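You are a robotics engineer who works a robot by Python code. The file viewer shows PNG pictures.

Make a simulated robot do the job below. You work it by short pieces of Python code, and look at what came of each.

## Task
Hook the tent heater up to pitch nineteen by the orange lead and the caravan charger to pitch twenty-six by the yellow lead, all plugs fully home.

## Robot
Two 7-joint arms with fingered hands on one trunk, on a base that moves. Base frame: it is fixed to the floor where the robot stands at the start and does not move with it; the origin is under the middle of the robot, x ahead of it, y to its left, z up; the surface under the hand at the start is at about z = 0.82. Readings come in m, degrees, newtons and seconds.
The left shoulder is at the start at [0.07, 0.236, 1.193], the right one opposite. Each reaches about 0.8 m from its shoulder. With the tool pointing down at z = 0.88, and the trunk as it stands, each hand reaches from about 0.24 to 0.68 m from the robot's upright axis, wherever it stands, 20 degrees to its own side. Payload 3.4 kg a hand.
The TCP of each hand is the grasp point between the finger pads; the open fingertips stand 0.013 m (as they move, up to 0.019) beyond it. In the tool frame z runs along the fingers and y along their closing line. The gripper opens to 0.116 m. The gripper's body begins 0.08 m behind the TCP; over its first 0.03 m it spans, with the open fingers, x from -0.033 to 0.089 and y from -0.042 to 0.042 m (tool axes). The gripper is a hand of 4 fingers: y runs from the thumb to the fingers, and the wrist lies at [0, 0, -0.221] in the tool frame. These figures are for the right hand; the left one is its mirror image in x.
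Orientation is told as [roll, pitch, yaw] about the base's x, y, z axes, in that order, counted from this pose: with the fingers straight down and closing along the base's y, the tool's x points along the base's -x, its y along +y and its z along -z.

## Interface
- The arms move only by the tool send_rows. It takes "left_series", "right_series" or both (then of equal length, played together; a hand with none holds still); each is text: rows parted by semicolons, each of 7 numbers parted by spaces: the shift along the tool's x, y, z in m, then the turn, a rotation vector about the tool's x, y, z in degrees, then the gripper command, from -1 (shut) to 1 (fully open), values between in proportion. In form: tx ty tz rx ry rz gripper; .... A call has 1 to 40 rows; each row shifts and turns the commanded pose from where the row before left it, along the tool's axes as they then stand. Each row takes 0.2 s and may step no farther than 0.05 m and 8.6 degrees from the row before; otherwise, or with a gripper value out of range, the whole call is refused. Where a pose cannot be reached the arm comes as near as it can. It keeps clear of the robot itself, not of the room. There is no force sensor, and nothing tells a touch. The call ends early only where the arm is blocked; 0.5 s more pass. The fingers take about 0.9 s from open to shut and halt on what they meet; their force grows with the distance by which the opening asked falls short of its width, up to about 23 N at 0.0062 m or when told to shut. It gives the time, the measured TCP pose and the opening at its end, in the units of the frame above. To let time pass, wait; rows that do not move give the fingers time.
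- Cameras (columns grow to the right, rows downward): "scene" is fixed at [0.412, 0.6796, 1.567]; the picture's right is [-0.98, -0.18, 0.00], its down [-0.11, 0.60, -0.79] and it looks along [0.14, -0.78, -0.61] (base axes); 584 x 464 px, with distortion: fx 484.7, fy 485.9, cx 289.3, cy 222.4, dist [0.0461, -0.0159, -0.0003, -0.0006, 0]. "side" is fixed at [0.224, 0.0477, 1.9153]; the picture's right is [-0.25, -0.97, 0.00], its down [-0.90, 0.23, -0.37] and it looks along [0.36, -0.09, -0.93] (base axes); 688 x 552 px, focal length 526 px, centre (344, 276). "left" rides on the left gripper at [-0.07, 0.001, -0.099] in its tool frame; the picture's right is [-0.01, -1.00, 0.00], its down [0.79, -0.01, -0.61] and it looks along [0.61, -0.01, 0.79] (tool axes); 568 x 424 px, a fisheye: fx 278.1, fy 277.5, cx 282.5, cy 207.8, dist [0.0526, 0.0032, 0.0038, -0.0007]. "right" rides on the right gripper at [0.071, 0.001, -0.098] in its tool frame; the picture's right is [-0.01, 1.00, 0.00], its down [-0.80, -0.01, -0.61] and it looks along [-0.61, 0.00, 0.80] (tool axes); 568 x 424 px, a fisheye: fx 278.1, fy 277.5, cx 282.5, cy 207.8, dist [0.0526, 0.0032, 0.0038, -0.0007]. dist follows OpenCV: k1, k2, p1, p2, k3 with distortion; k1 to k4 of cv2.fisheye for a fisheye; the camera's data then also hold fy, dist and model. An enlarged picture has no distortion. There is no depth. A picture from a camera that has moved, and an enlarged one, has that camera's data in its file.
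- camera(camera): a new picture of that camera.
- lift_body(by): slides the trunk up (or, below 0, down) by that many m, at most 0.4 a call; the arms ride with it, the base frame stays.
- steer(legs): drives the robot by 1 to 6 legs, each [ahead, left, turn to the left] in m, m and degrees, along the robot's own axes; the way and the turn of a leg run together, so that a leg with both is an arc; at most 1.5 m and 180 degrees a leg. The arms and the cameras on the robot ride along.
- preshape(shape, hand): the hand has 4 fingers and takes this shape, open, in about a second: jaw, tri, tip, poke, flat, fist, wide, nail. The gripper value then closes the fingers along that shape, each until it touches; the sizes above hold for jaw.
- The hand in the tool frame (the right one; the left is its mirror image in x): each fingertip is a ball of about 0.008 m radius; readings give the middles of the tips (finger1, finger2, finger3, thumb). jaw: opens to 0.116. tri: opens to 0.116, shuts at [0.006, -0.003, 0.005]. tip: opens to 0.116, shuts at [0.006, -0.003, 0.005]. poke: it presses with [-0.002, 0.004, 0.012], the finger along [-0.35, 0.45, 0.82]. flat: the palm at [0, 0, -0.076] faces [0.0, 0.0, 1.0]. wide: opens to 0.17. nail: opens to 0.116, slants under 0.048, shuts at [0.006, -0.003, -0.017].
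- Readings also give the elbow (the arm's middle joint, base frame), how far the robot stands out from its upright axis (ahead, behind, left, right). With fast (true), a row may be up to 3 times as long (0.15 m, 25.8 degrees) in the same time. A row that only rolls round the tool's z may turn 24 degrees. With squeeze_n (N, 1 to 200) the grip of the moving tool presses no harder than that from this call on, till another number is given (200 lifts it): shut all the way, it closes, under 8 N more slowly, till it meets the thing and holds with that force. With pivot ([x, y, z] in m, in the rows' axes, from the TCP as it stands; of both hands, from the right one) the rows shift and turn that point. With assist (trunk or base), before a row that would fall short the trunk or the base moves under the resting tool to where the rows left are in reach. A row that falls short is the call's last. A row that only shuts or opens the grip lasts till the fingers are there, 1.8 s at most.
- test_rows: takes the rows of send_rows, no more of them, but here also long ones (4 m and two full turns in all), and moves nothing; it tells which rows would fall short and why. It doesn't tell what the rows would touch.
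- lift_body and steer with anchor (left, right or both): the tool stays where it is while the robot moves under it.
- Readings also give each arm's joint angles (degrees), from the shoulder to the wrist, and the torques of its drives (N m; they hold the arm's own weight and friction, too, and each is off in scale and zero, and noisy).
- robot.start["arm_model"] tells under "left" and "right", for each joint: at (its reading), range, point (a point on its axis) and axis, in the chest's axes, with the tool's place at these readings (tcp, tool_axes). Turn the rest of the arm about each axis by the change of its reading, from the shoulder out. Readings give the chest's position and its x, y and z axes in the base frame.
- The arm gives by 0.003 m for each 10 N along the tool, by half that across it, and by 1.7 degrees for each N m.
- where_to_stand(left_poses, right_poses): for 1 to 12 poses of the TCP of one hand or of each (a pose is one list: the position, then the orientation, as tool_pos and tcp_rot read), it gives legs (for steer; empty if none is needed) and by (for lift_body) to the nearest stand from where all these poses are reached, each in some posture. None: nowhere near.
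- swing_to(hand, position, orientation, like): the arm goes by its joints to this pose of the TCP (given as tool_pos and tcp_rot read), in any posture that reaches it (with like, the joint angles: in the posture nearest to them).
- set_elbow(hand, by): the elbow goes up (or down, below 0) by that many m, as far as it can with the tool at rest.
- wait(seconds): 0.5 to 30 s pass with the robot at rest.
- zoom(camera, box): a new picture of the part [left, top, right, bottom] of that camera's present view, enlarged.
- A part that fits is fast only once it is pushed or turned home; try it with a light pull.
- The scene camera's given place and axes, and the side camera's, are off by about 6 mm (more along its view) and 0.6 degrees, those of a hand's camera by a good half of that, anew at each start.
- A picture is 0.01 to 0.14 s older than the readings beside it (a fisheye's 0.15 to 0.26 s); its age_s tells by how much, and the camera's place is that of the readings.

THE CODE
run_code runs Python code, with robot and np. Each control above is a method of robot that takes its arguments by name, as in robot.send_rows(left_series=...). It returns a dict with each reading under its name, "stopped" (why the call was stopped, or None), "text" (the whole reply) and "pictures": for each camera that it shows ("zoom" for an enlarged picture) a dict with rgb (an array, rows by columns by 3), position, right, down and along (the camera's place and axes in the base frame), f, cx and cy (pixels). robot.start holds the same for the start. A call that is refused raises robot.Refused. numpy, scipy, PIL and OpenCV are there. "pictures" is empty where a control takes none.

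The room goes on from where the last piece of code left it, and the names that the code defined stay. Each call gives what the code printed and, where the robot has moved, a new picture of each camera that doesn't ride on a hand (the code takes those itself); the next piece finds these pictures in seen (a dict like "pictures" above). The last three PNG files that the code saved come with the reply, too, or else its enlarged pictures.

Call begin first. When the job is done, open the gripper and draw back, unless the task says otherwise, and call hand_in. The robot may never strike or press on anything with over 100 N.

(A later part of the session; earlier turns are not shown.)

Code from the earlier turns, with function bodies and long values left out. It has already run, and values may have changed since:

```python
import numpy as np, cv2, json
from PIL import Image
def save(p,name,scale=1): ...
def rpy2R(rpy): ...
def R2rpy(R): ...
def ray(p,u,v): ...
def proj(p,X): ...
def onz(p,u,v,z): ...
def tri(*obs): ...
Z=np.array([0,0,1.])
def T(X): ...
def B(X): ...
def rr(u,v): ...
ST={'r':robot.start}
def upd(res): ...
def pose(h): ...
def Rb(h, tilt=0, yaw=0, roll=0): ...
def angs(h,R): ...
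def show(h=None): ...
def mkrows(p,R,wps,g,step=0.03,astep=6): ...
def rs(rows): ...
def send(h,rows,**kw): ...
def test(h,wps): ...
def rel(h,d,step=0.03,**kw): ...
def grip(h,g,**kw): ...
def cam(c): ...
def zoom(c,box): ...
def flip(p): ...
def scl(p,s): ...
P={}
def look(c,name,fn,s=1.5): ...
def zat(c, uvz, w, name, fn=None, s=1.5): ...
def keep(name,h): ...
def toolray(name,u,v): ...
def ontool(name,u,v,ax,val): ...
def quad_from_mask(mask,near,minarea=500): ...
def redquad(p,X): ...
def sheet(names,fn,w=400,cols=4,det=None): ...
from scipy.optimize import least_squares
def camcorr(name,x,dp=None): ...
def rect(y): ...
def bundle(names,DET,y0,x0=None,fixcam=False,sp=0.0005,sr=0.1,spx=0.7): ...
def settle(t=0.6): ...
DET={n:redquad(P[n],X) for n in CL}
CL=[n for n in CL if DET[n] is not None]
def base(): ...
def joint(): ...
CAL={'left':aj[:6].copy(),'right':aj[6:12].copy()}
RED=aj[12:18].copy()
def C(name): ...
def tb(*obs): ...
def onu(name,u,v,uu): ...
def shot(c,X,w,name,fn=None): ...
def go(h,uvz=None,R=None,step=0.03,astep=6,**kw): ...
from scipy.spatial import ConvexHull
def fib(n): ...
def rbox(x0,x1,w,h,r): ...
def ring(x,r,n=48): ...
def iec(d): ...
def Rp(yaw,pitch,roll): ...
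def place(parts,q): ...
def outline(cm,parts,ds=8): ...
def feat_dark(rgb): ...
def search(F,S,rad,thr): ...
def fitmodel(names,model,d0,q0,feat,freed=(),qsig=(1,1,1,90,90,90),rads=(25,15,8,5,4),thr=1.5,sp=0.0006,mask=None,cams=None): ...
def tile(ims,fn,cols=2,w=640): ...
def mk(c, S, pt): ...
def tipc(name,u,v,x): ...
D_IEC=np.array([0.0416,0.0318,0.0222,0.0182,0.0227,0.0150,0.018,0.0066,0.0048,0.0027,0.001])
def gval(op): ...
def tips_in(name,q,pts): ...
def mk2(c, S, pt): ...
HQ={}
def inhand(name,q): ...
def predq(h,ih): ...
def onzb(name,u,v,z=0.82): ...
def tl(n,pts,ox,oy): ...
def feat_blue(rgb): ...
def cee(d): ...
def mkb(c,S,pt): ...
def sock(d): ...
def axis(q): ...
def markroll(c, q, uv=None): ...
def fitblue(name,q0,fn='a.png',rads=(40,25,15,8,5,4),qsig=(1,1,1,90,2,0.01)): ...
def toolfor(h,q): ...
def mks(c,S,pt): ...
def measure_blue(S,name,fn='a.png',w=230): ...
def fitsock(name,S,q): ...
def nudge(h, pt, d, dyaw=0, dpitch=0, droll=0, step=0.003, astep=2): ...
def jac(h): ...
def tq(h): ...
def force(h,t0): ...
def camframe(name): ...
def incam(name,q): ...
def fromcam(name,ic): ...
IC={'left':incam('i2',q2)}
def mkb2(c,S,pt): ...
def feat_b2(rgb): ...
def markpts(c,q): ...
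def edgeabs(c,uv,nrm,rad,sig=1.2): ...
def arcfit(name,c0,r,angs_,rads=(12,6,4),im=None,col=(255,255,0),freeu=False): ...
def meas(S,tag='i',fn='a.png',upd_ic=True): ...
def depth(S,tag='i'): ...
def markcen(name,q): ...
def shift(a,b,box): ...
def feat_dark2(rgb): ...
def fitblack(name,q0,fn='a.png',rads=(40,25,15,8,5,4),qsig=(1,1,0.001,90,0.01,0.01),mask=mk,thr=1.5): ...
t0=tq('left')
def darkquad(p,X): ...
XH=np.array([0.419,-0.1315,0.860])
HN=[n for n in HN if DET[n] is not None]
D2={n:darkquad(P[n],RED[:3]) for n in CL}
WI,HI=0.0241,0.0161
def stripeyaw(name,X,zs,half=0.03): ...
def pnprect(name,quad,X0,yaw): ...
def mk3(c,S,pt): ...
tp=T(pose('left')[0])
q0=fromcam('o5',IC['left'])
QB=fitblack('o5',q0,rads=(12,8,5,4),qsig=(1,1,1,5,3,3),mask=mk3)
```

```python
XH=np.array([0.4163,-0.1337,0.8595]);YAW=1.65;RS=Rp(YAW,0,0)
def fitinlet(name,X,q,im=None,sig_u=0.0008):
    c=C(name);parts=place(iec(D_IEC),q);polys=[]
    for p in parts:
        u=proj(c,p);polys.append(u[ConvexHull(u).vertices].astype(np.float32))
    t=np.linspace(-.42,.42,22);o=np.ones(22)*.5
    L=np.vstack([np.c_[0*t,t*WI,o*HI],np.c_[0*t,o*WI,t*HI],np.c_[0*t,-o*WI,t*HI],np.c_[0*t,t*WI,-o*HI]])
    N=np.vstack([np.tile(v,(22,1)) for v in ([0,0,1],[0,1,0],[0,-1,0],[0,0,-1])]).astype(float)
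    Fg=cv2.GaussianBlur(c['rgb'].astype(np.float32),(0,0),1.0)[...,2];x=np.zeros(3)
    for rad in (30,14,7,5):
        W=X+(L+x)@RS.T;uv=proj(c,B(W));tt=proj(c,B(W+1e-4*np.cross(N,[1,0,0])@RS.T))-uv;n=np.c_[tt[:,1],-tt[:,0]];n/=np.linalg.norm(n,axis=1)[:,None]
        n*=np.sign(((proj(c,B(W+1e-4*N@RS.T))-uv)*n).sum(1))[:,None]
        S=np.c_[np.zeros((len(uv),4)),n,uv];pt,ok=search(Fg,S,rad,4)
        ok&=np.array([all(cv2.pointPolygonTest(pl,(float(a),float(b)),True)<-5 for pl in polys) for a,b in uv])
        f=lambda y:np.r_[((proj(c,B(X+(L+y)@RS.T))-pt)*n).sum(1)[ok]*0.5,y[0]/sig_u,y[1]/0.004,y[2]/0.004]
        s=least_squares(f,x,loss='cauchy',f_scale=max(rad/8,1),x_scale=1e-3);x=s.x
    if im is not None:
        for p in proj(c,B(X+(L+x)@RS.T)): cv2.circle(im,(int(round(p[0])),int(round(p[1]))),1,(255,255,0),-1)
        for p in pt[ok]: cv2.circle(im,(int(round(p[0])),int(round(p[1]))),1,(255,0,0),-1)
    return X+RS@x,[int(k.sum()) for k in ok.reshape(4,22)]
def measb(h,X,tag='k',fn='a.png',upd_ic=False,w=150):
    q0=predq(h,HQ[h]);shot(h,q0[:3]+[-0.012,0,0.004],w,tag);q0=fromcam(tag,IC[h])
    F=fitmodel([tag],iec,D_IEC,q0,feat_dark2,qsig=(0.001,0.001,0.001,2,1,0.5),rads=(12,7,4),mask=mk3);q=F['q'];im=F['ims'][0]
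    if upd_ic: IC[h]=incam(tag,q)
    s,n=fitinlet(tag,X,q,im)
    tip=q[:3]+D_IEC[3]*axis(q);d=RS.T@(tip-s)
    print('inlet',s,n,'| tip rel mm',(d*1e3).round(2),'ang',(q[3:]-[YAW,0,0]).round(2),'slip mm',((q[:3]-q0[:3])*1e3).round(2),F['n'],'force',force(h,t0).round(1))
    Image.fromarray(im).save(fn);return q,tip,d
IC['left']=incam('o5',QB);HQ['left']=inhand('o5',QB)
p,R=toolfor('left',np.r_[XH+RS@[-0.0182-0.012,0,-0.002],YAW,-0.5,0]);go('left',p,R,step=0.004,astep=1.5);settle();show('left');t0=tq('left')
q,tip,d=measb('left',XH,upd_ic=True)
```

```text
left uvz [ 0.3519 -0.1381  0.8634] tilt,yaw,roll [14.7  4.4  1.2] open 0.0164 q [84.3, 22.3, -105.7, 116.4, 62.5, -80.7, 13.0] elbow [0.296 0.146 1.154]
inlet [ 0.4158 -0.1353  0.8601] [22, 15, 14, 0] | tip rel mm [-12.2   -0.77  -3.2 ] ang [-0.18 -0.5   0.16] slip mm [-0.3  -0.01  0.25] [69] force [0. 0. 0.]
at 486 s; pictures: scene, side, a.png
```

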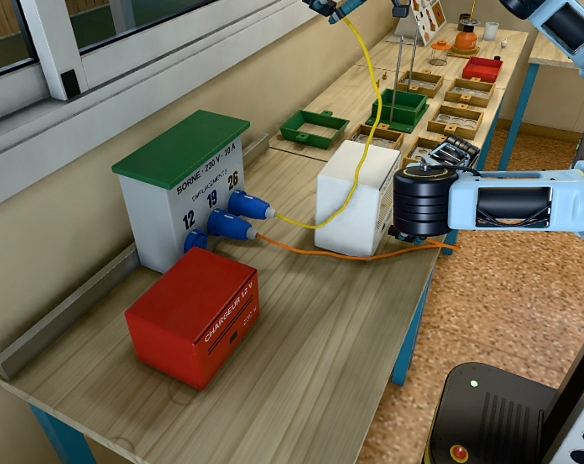

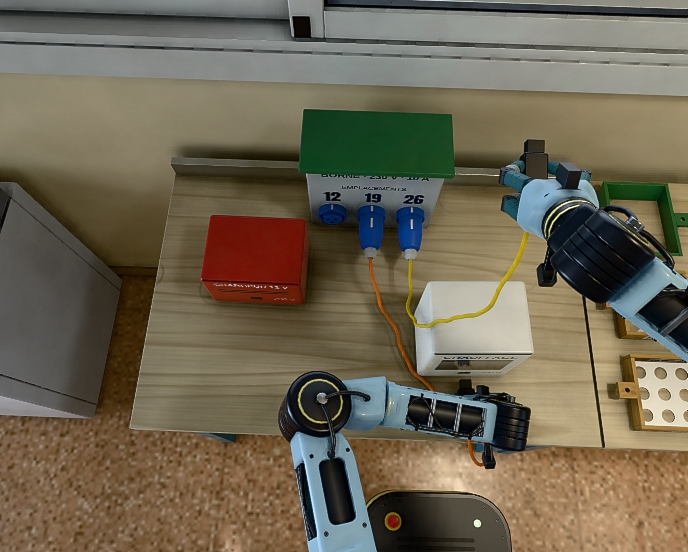

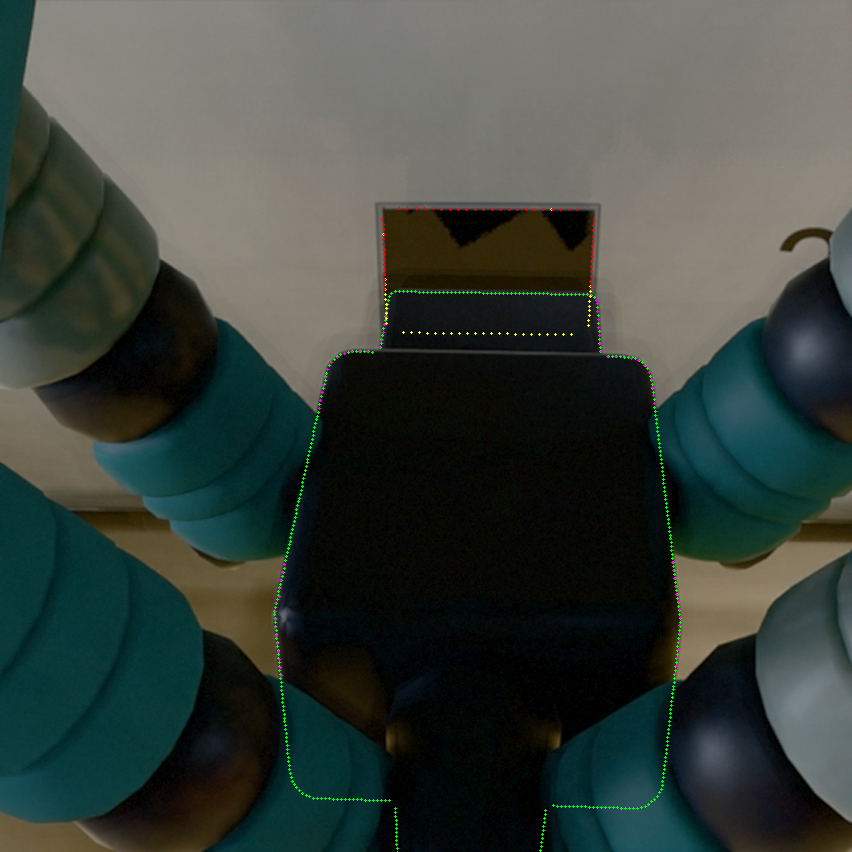

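```python
nudge('left',tip,[0.008,0.0007,0.0003],step=0.002);settle();q,tip,d=measb('left',XH)
for k in range(6):
    nudge('left',tip,[0.002,0,0],step=0.001);settle();q,tip,d2=measb('left',XH)
    f=force('left',t0)
    if f[0]>3.5: break
    d=d2
```

```text
inlet [ 0.4164 -0.1338  0.8603] [22, 10, 8, 0] | tip rel mm [-2.71 -0.32 -3.43] ang [-0.03 -0.37  0.18] slip mm [-0.02  0.01 -0.  ] [49] force [-0.3 -0.3  0.8]
inlet [ 0.4167 -0.1344  0.86  ] [22, 6, 14, 0] | tip rel mm [-0.65  0.59 -3.9 ] ang [-0.1  -0.09  0.4 ] slip mm [-0.03 -0.04 -0.01] [50] force [-0.4 -0.2  0.7]
inlet [ 0.4162 -0.1339  0.8593] [22, 4, 14, 0] | tip rel mm [-0.05  1.08 -3.4 ] ang [-0.04 -0.39  0.35] slip mm [ 0.02 -0.03 -0.1 ] [56] force [-0.4 -0.1  1.3]
inlet [ 0.4161 -0.1333  0.8611] [22, 1, 12, 0] | tip rel mm [ 3.13  1.63 -3.06] ang [ 0.02 -0.06  0.37] slip mm [-0.11  0.02  0.06] [49] force [-0.1  0.2  0.1]
inlet [ 0.4163 -0.1339  0.86  ] [22, 0, 9, 0] | tip rel mm [ 3.83  1.42 -1.84] ang [ 0.01 -0.03  0.32] slip mm [-0.09 -0.15  0.42] [46] force [ 2.   0.5 -1.2]
inlet [ 0.4162 -0.1343  0.8595] [0, 1, 4, 0] | tip rel mm [ 6.43  0.44 -1.73] ang [ 0.   -0.44  0.17] slip mm [ 0.02 -0.19  0.33] [58] force [ 1.9  1.2 -1.6]
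inlet [ 0.4165 -0.1347  0.8595] [0, 2, 3, 0] | tip rel mm [ 8.24  0.42 -1.94] ang [ 0.28 -1.34  0.03] slip mm [-0.06 -0.06  0.01] [56] force [ 3.7  0.3 -0.7]
at 495 s; pictures: scene, side, a.png
```

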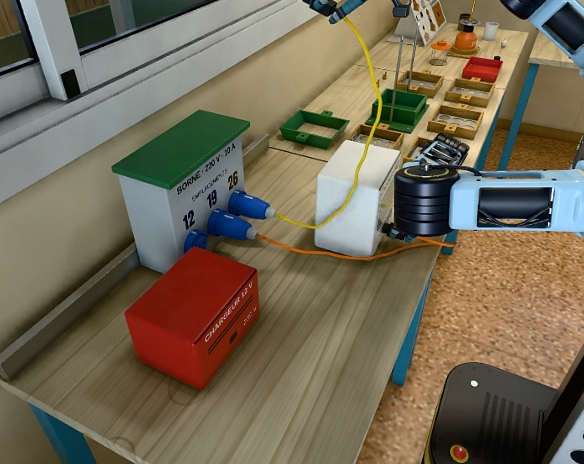

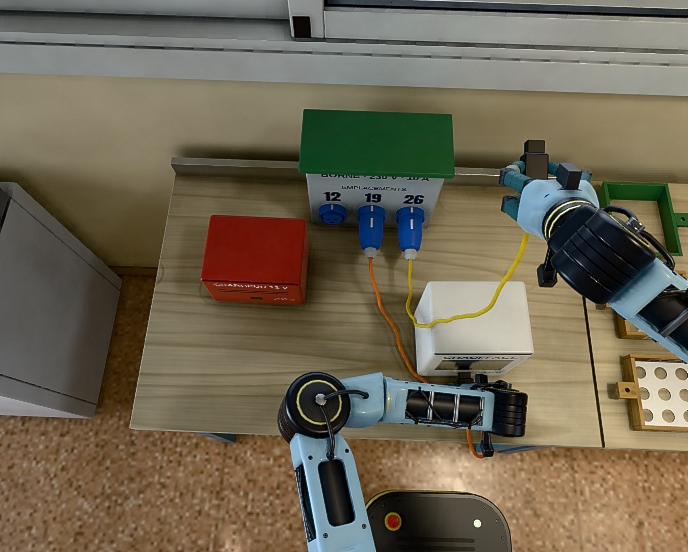

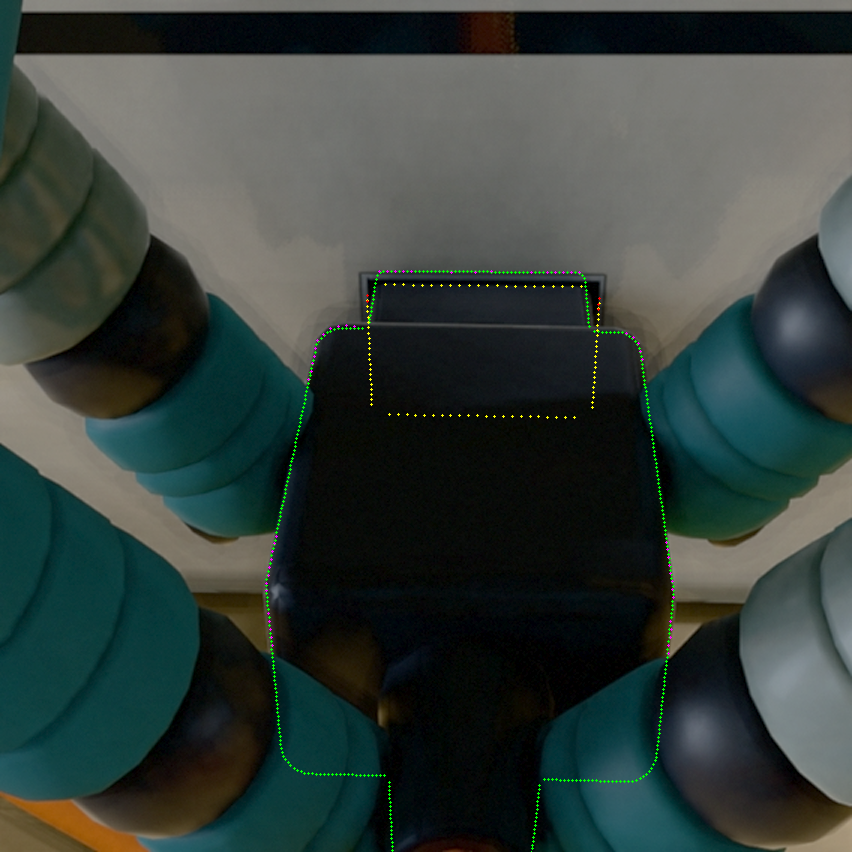

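```python
refH=zat('scene',[0.41,-0.134,0.87],98,'refH','a.png')['rgb']
z=shot('left',XH+[0,0,0.005],70,'t');Image.fromarray(np.clip(255*(z['rgb']/255.)**0.55,0,255).astype(np.uint8)).save('b.png')
refHs=zat('side',[0.47,-0.13,1.0],150,'refHs','c.png')['rgb']
```

```text
at 495 s; pictures: a.png, b.png, c.png
```

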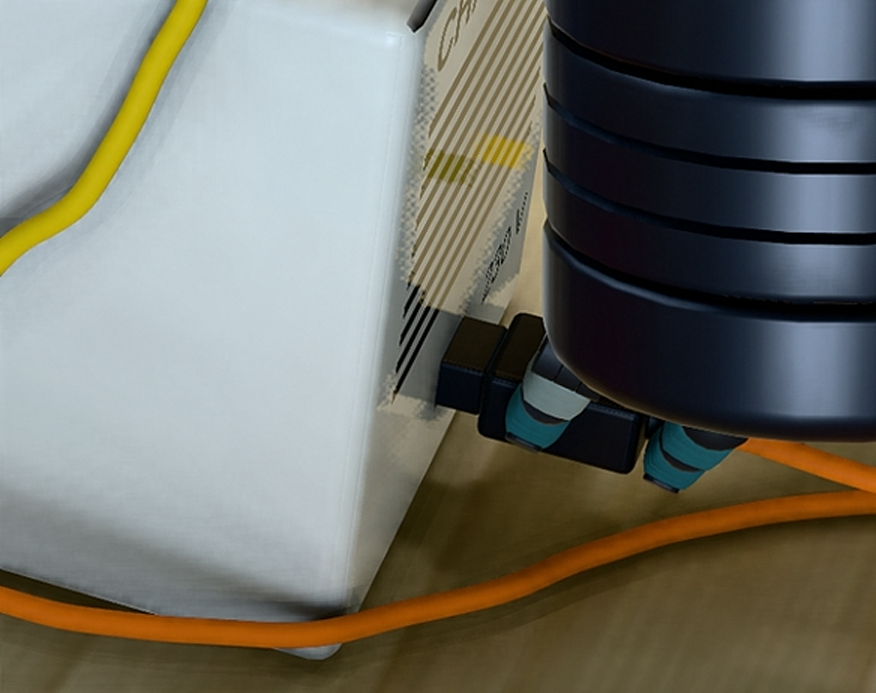

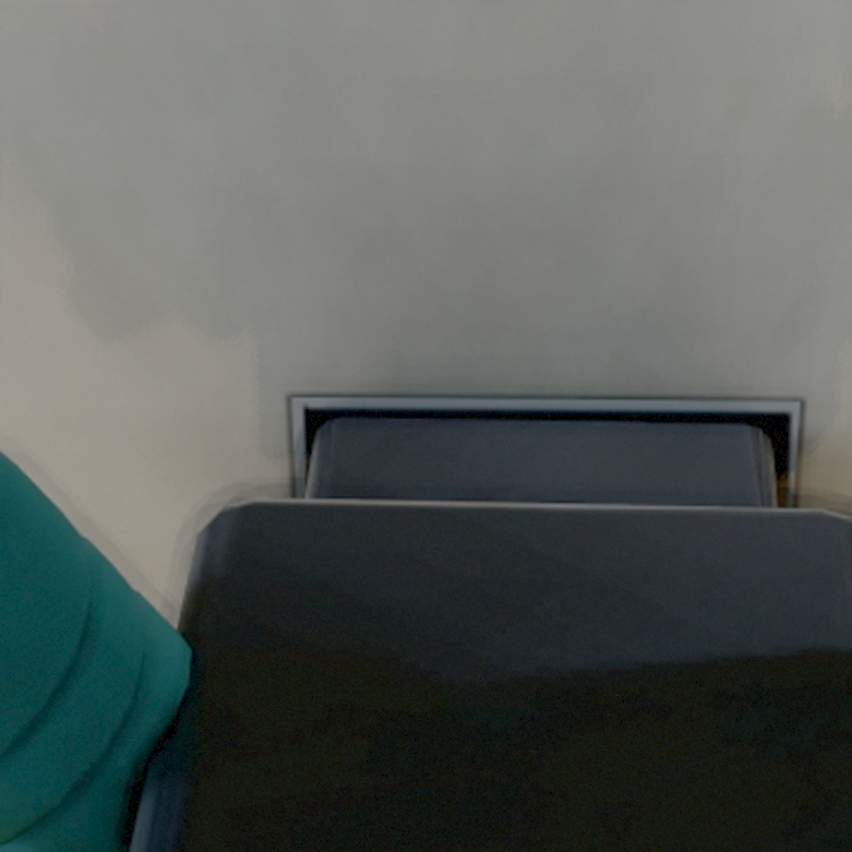

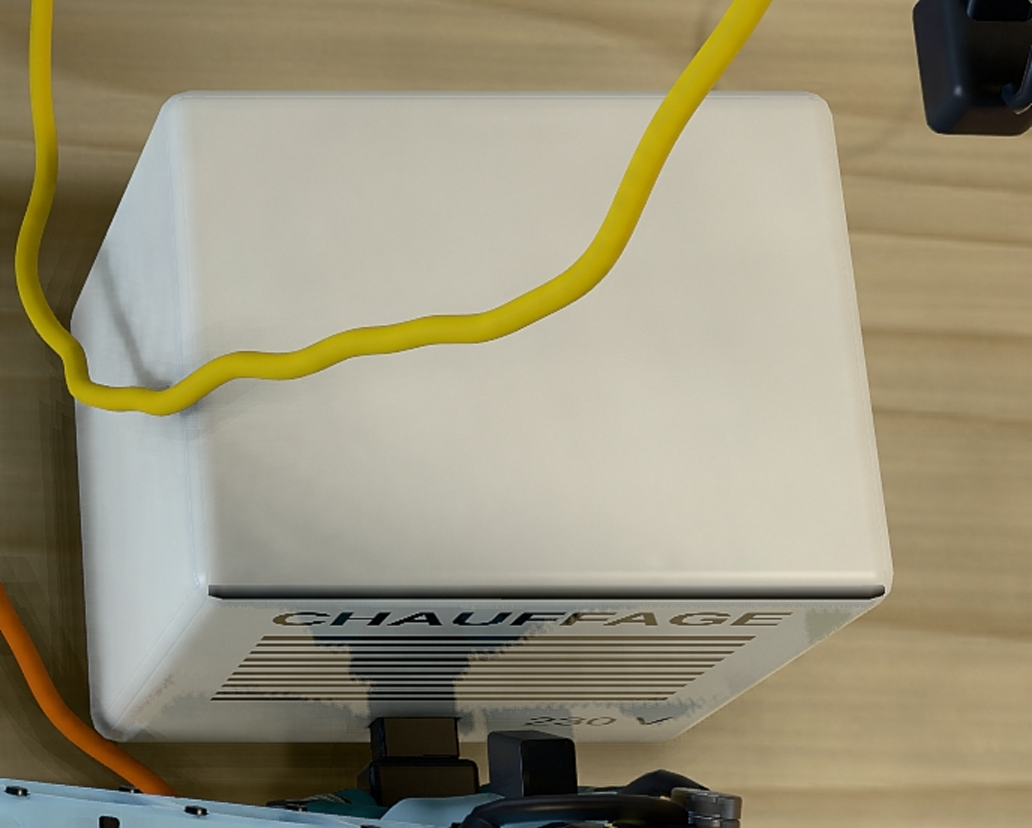

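```python
bH=(480,400,640,480)
def chk():
    a=zat('scene',[0.41,-0.134,0.87],98,'t')['rgb'];b=zat('side',[0.47,-0.13,1.0],150,'t2')['rgb']
    return a,shift(refH,a,(470,400,540,460)),shift(refHs,b,(780,540,920,640))
for k in range(8):
    f=force('left',t0)
    nudge('left',tip,[0.003 if f[0]<7 else 0.002,-0.0001,0.0002 if k<3 else 0],step=0.001);settle()
    a,s1,s2=chk();f=force('left',t0);print(k,T(pose('left')[0]),'force',f.round(1),'conn px',s1,'heater px',s2)
    if f[0]>11 or abs(s2[0])+abs(s2[1])>4: break
Image.fromarray(a).save('a.png');save(P['t2'],'b.png');print(ST['r']['left_fingertips'])
```

```text
0 [ 0.373  -0.1354  0.864 ] force [ 3.4  0.8 -0.6] conn px (-10, -3, 0.99) heater px (0, 0, 1.0)
1 [ 0.3773 -0.1367  0.8643] force [ 4.3  0.1 -0.7] conn px (-20, -6, 0.96) heater px (0, 0, 1.0)
2 [ 0.3777 -0.1368  0.8644] force [ 5.7 -0.  -0.5] conn px (-22, -7, 0.97) heater px (0, 0, 1.0)
3 [ 0.3795 -0.1359  0.8643] force [11.2 -0.5  0.1] conn px (-26, -8, 0.95) heater px (0, 0, 1.0)
[[-0.0196, 0.0085, 0.0044], [0.0185, 0.0218, 0.003], [0.0186, -0.0199, 0.004], [-0.0177, -0.0113, 0.004]]
at 502 s; pictures: scene, side, a.png, b.png
```

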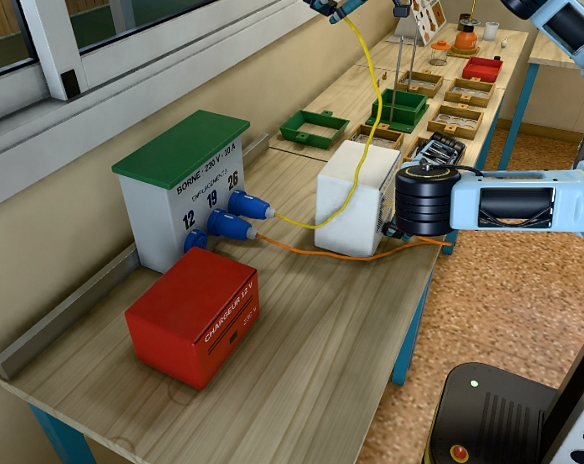

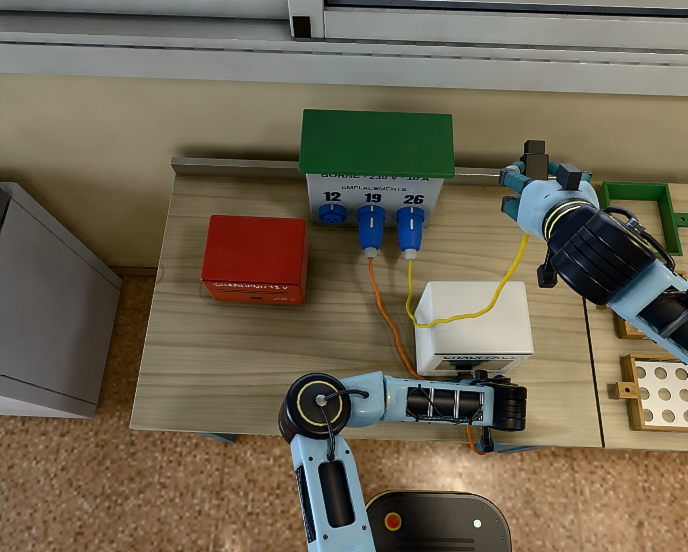

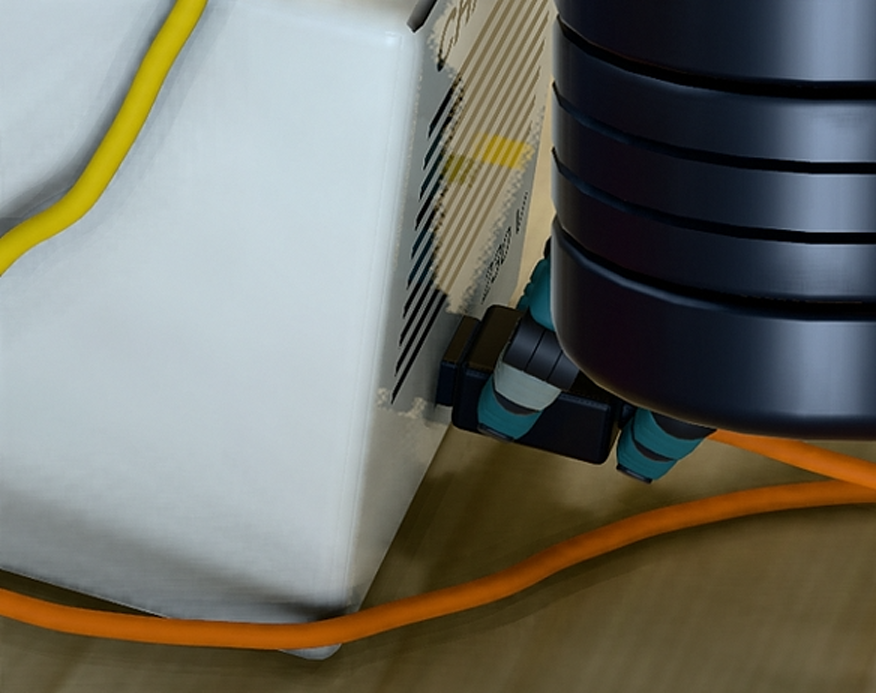

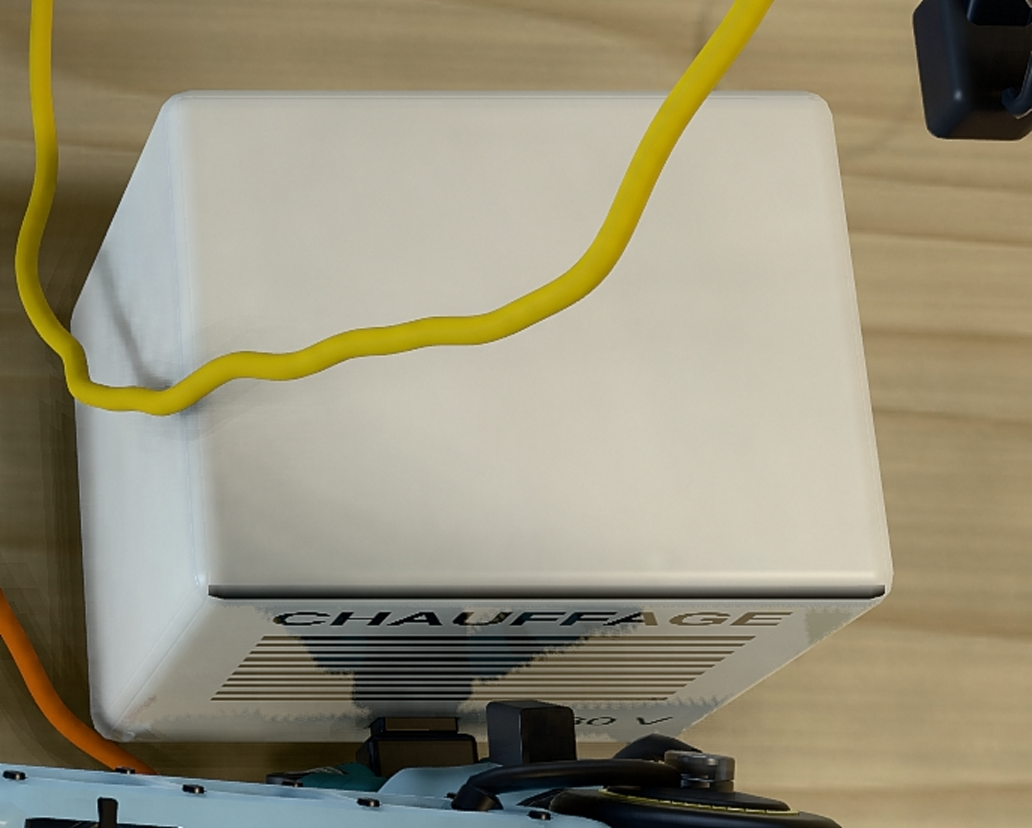

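```python
for k in range(7):
    nudge('left',tip,[0.002,0,0],step=0.001);settle()
    a,s1,s2=chk();f=force('left',t0);print(k,T(pose('left')[0]),'force',f.round(1),'conn px',s1,'heater px',s2)
    if f[0]>23 or abs(s2[0])+abs(s2[1])>4: break
Image.fromarray(a).save('a.png');save(P['t2'],'b.png');print(ST['r']['left_fingertips']);show('left')
```

```text
0 [ 0.3824 -0.1361  0.8645] force [12.1 -0.1 -1.3] conn px (-36, -10, 0.95) heater px (-1, -8, 0.99)
[[-0.0196, 0.0085, 0.0044], [0.0185, 0.0218, 0.003], [0.0186, -0.0199, 0.004], [-0.0177, -0.0113, 0.004]]
left uvz [ 0.3824 -0.1361  0.8645] tilt,yaw,roll [14.7  4.3  1.2] open 0.0155 q [84.4, 22.4, -104.6, 110.3, 64.2, -78.8, 6.9] elbow [0.298 0.15  1.158]
at 503 s; pictures: scene, side, a.png, b.png
```

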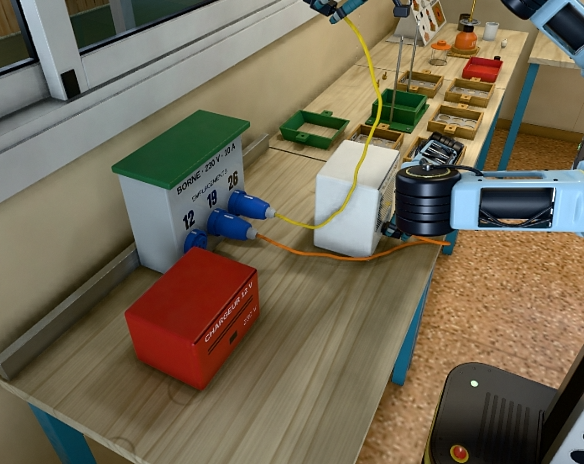

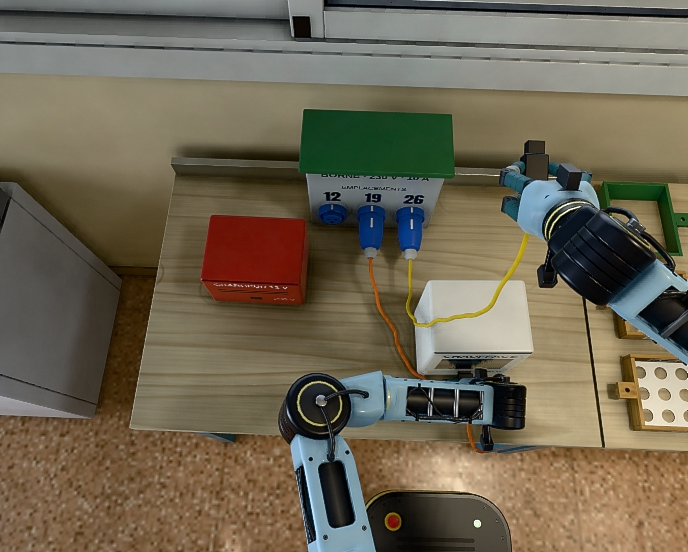

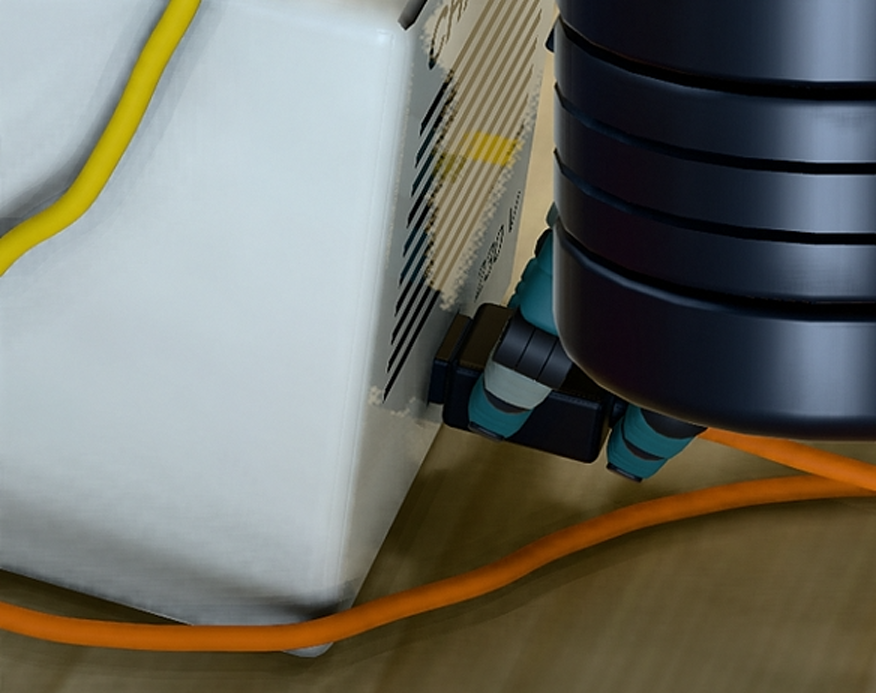

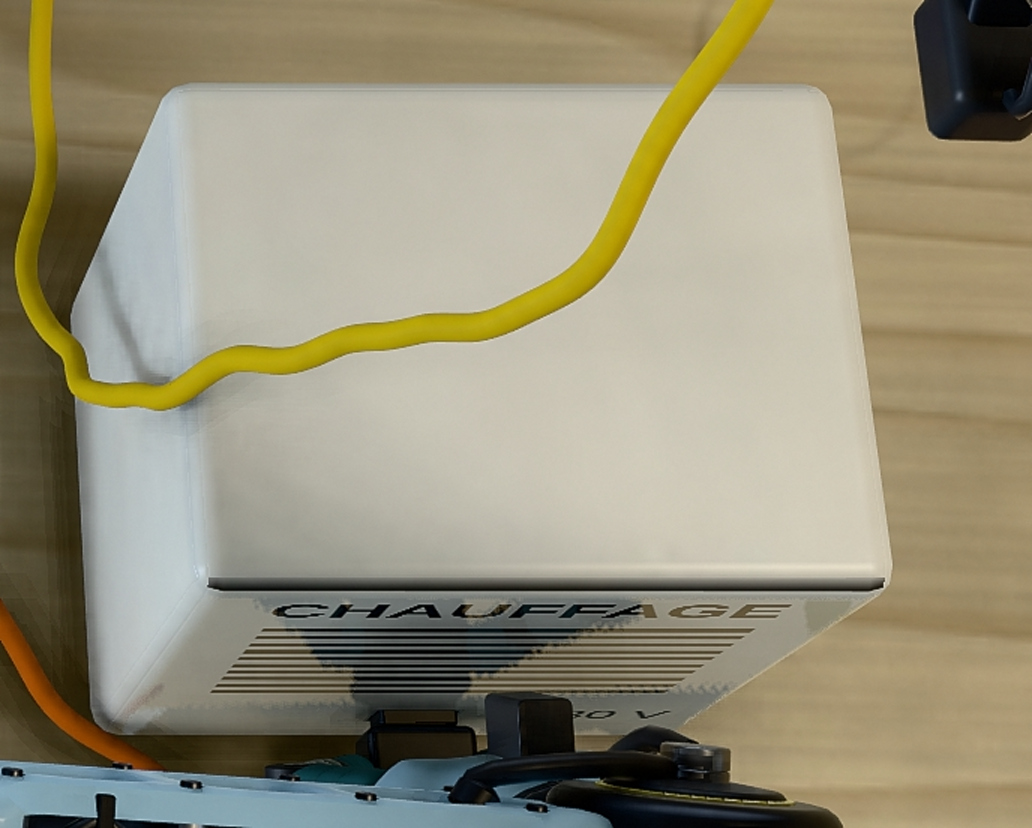

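```python
refH=zat('scene',[0.41,-0.134,0.87],98,'refH')['rgb'];refHs=zat('side',[0.47,-0.13,1.0],150,'refHs')['rgb']
def chk():
    a=zat('scene',[0.41,-0.134,0.87],98,'t')['rgb'];b=zat('side',[0.47,-0.13,1.0],150,'t2')['rgb']
    return a,shift(refH,a,(440,385,470,440)),shift(refH,a,(540,430,610,470)),shift(refHs,b,(780,540,920,640))
for st in [-0.002,-0.0015,-0.001,-0.001,-0.001,-0.001,-0.001,-0.001,-0.001,-0.001]:
    nudge('left',tip,[st,0,0],step=0.001);settle()
    a,s1,s3,s2=chk();f=force('left',t0);print(T(pose('left')[0]),'force',f.round(1),'conn px',s1,s3,'heater px',s2)
    if f[0]<-7 or abs(s3[0])>5: break
Image.fromarray(a).save('a.png');save(P['t2'],'b.png');print(ST['r']['left_fingertips'])
```

```text
[ 0.3823 -0.1361  0.8647] force [ 8.9  0.4 -0.5] conn px (0, 0, 1.0) (0, 0, 0.99) heater px (0, 0, 1.0)
[ 0.3822 -0.1359  0.8647] force [5.3 1.5 0.1] conn px (0, 0, 1.0) (0, 0, 0.99) heater px (0, 0, 1.0)
[ 0.3821 -0.1359  0.8647] force [2.7 0.8 0.3] conn px (0, 0, 0.99) (0, 0, 0.99) heater px (0, 0, 1.0)
[ 0.382  -0.1361  0.8646] force [ 0.3  0.2 -0.2] conn px (0, 0, 0.99) (0, 0, 0.98) heater px (0, 0, 1.0)
[ 0.3801 -0.1366  0.8642] force [-4.9 -0.8  1.2] conn px (1, -1, 0.98) (2, -2, 0.97) heater px (0, 0, 1.0)
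[ 0.3799 -0.1364  0.8639] force [-6.   0.  -0.4] conn px (1, 0, 0.98) (2, -1, 0.96) heater px (0, 0, 1.0)
[ 0.3779 -0.1357  0.8641] force [-5.  -0.3  1. ] conn px (7, 1, 0.95) (9, 0, 0.97) heater px (0, 0, 1.0)
[[-0.0196, 0.0085, 0.0044], [0.019, 0.0208, 0.0026], [0.0188, -0.0215, 0.0031], [-0.0177, -0.0113, 0.004]]
at 511 s; pictures: scene, side, a.png, b.png
```

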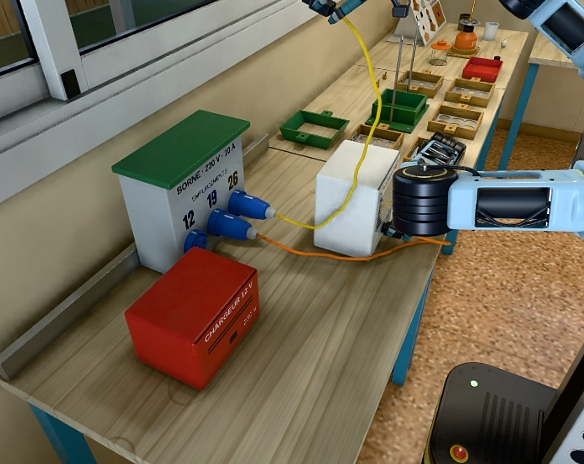

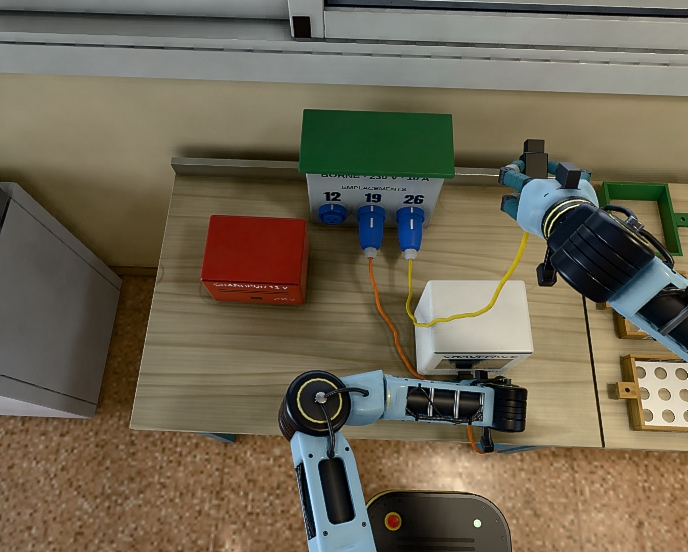

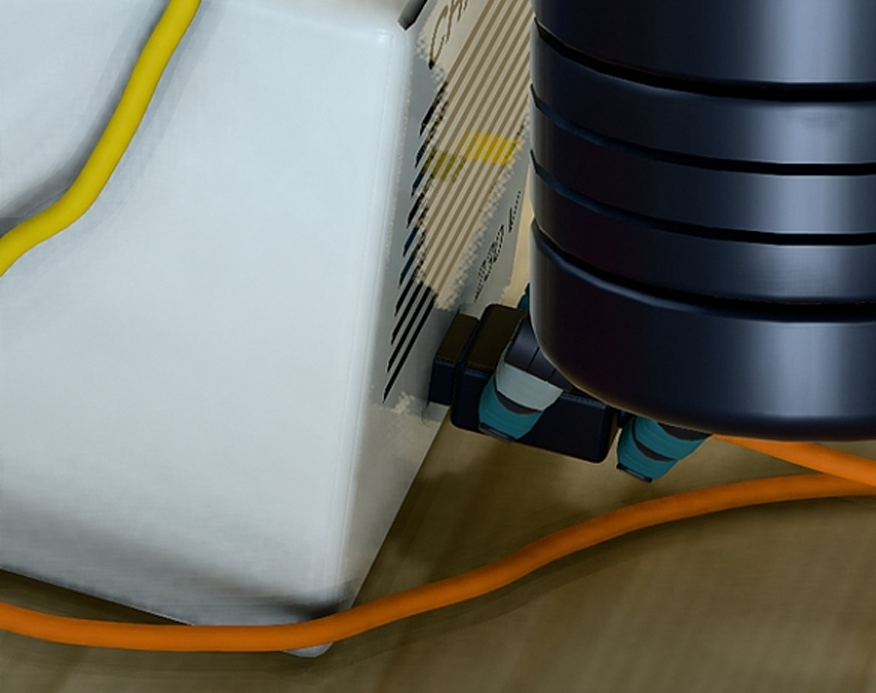

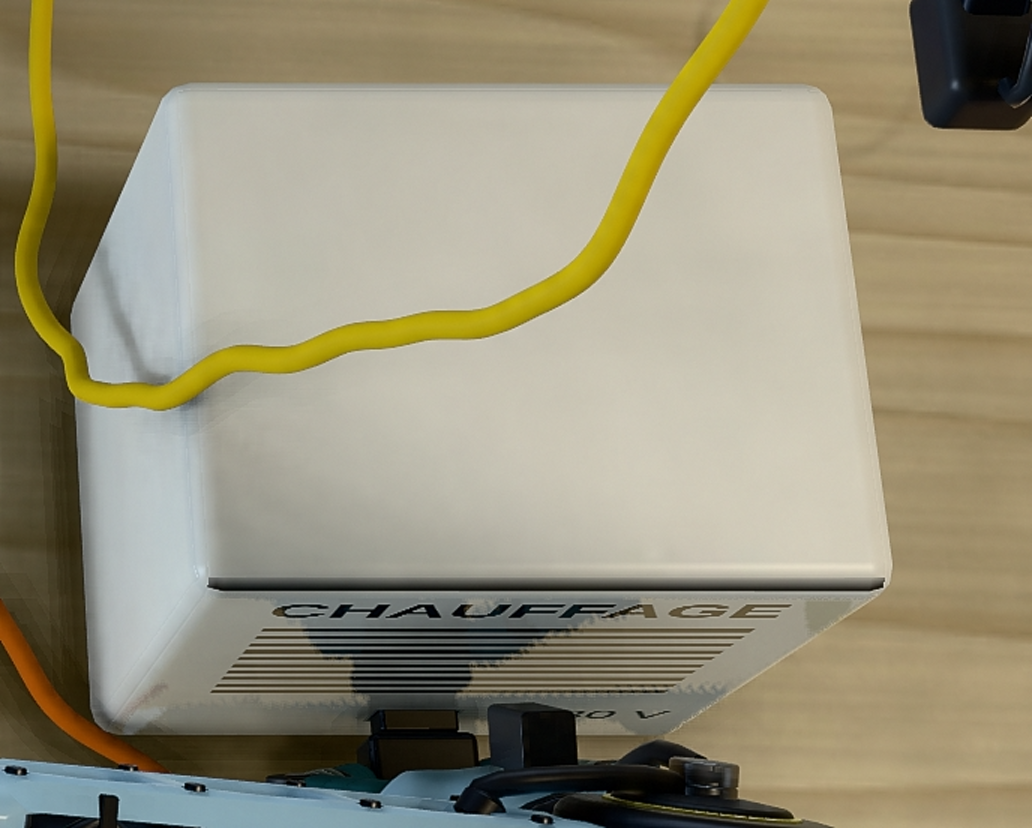

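```python
z=zat('scene',[0.40,-0.134,0.86],60,'sz',s=1.5);g=np.clip(255*(z['rgb']/255.)**0.55,0,255).astype(np.uint8)
im=g.copy()
q=fromcam('k',IC['left']);qq=predq('left',HQ['left']);print(qq)
Image.fromarray(im).save('a.png')
z2=zat('scene',[0.47,-0.05,0.86],120,'sz2','b.png')
z3=zat('side',[0.41,-0.134,0.87],60,'sz3');Image.fromarray(np.clip(255*(z3['rgb']/255.)**0.55,0,255).astype(np.uint8)).save('c.png')
```

```text
[ 0.4141 -0.1341  0.8585  1.7208  0.016   0.1839]
at 511 s; pictures: a.png, b.png, c.png
```

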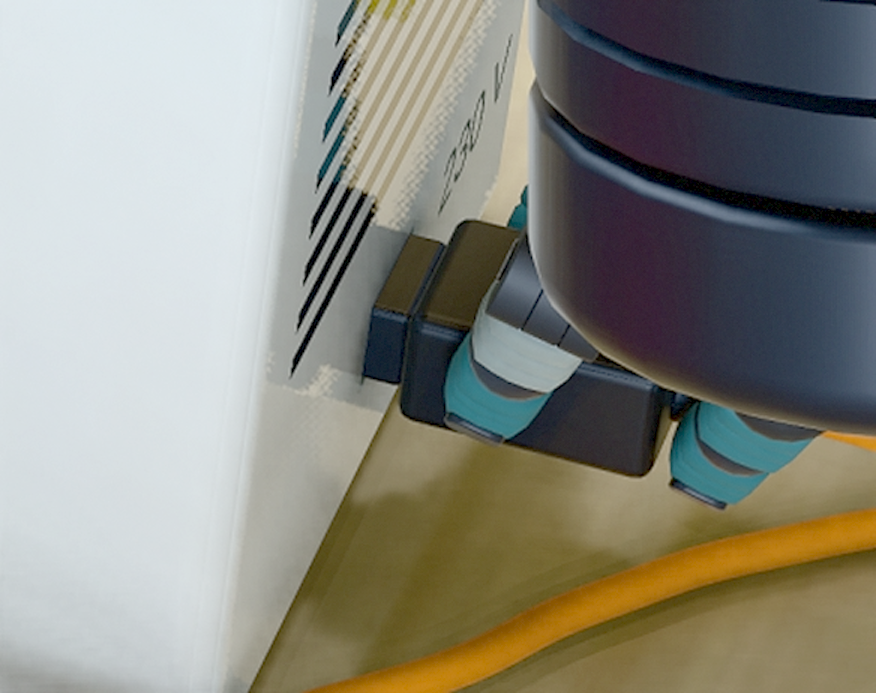

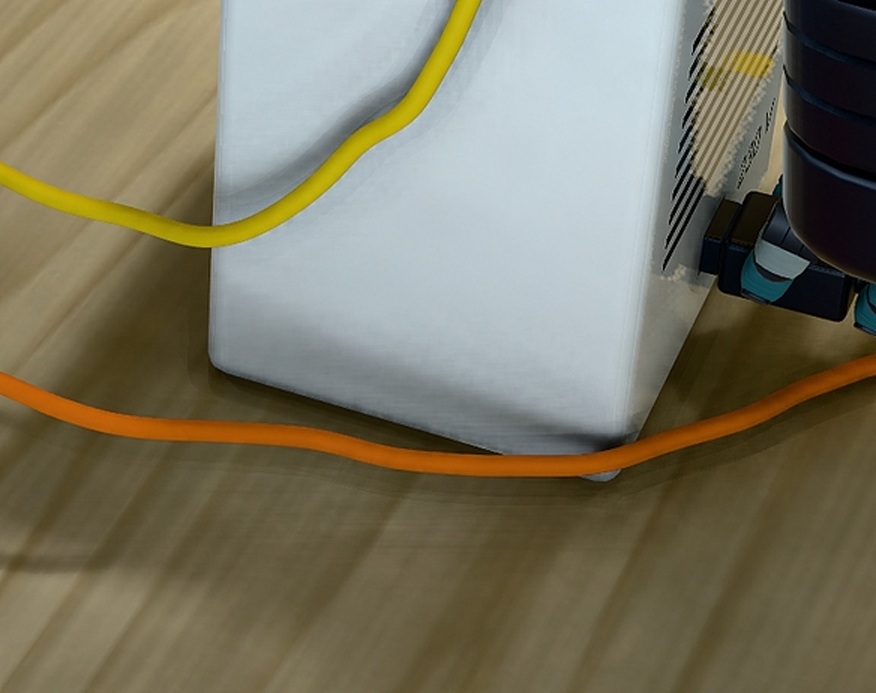

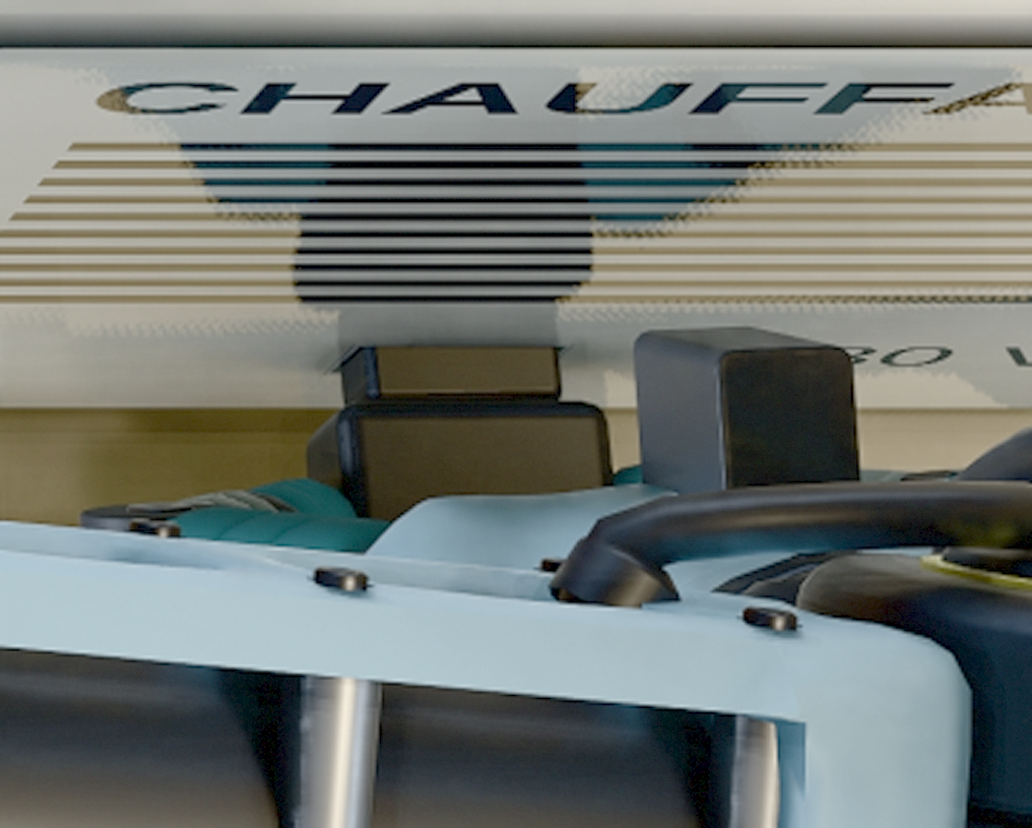

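```python
def lineplane(name,a,b,rad=5):
    c=C(name);a=np.array(a,float);b=np.array(b,float);t=np.linspace(0,1,50)[:,None];uv=a+(b-a)*t;e=(b-a)/np.linalg.norm(b-a)
    pt,g,ok=edgeabs(c,uv,np.tile([-e[1],e[0]],(50,1)),rad,1.5)
    D=np.array([T(ray(c,*p)[1]) for p in pt[ok]])
    for it in range(3):
        n=np.linalg.svd(D)[2][-1];er=abs(D@n);D=D[er<max(2.5*np.median(er),1e-6)]
    return n,len(D)
def pitchof(n,yaw):
    hd=np.array([np.cos(np.radians(yaw)),np.sin(np.radians(yaw)),0]);return np.degrees(np.arctan(-(n@hd)/n[2]))
n,k=lineplane('sz2',(228,374),(495,453));print('heater edge',pitchof(n,1.65),k)
n,k=lineplane('sz',(510,446),(632,476));print('conn edge',pitchof(n,1.65),k)
A_=T(ray(P['sz'],412,420)[1]);B_=T(ray(P['sz'],636,477)[1]);print('clicked',pitchof(np.cross(A_,B_),1.65))
n,k=lineplane('sz3',(370,400),(585,401));d=np.cross(n,Z);print('conn yaw',np.degrees(np.arctan(-d[0]/d[1])),k)
n,k=lineplane('sz3',(20,47),(1000,47));d=np.cross(n,Z);print('heater yaw',np.degrees(np.arctan(-d[0]/d[1])),k)
n,k=lineplane('sz3',(10,407),(1000,408));d=np.cross(n,Z);print('heater yaw',np.degrees(np.arctan(-d[0]/d[1])),k)
q,tip,d=measb('left',XH+[0.002,0,0])
```

```text
heater edge 0.27475678256291847 50
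conn edge -0.47782862857961994 47
clicked -0.9726578411769969
conn yaw -0.0896091449316556 26
heater yaw 1.5669473297819294 45
heater yaw 1.590156134729022 33
inlet [ 0.4183 -0.1337  0.8595] [0, 0, 0, 0] | tip rel mm [14.01  0.49 -0.74] ang [ 0.35 -0.62  0.57] slip mm [-0.18  0.1   0.48] [37] force [-5.  -0.3  1. ]
at 511 s; pictures: a.png
```

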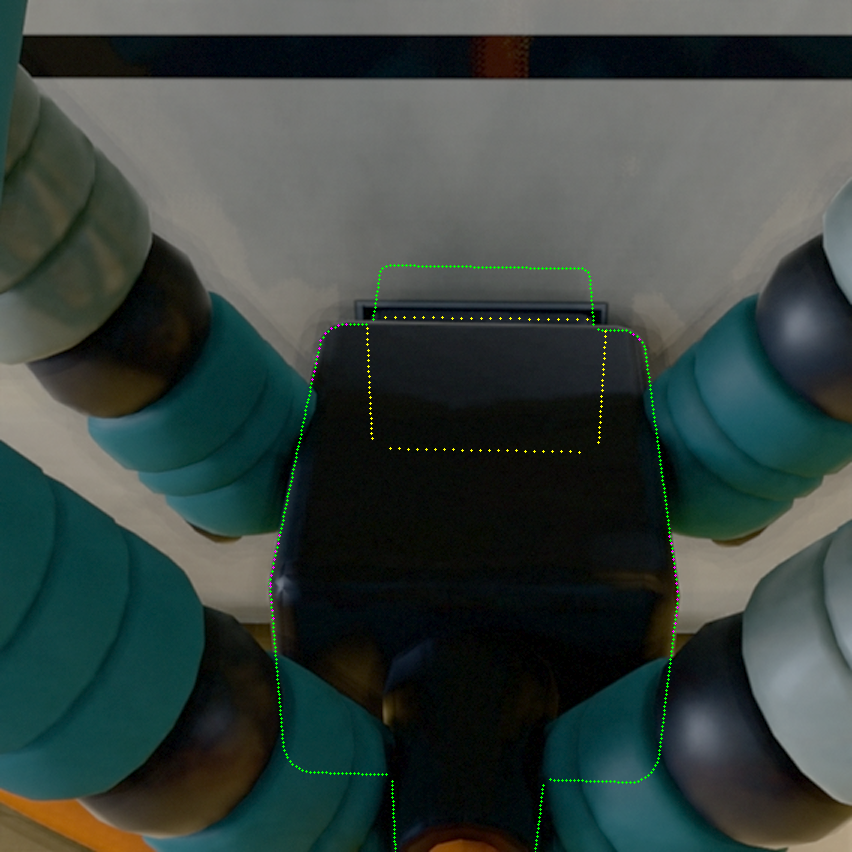

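```python
mouth=XH+[0.002,0,0]
def rep(tag=''):
    a,s1,s3,s2=chk();f=force('left',t0);print(tag,T(pose('left')[0]),'force',f.round(1),'conn px',s1,s3,'heater px',s2);return f,s3,s2
nudge('left',mouth,[0.002,0,0.0003],0,1.2,step=0.001,astep=0.4);settle();rep('level')
for k in range(8):
    nudge('left',mouth,[0.0012,0,0],step=0.001);settle()
    f,s3,s2=rep(k)
    if f[0]>9.5 or abs(s2[1])>1: break
save(P['t'],'a.png')
```

```text
level [ 0.3798 -0.1377  0.8632] force [ 2.8 -0.6 -0.2] conn px (7, 1, 0.95) (8, 1, 0.97) heater px (0, 0, 1.0)
0 [ 0.3798 -0.1374  0.8631] force [ 4.2  0.7 -1.3] conn px (6, 1, 0.95) (8, 1, 0.97) heater px (0, 0, 1.0)
1 [ 0.3792 -0.1371  0.8643] force [5.7 0.8 1. ] conn px (6, 1, 0.96) (6, 1, 0.98) heater px (0, 0, 1.0)
2 [ 0.3794 -0.137   0.8645] force [ 7.7  0.4 -0.4] conn px (5, 1, 0.96) (5, 0, 0.99) heater px (0, 0, 1.0)
3 [ 0.3804 -0.137   0.8638] force [ 9.4 -0.4 -0.5] conn px (3, 0, 0.98) (3, -1, 0.99) heater px (0, 0, 1.0)
4 [ 0.3807 -0.1371  0.8638] force [11.  -1.1 -0.2] conn px (2, -1, 0.98) (3, -2, 0.98) heater px (0, 0, 1.0)
at 520 s; pictures: scene, side, a.png
```

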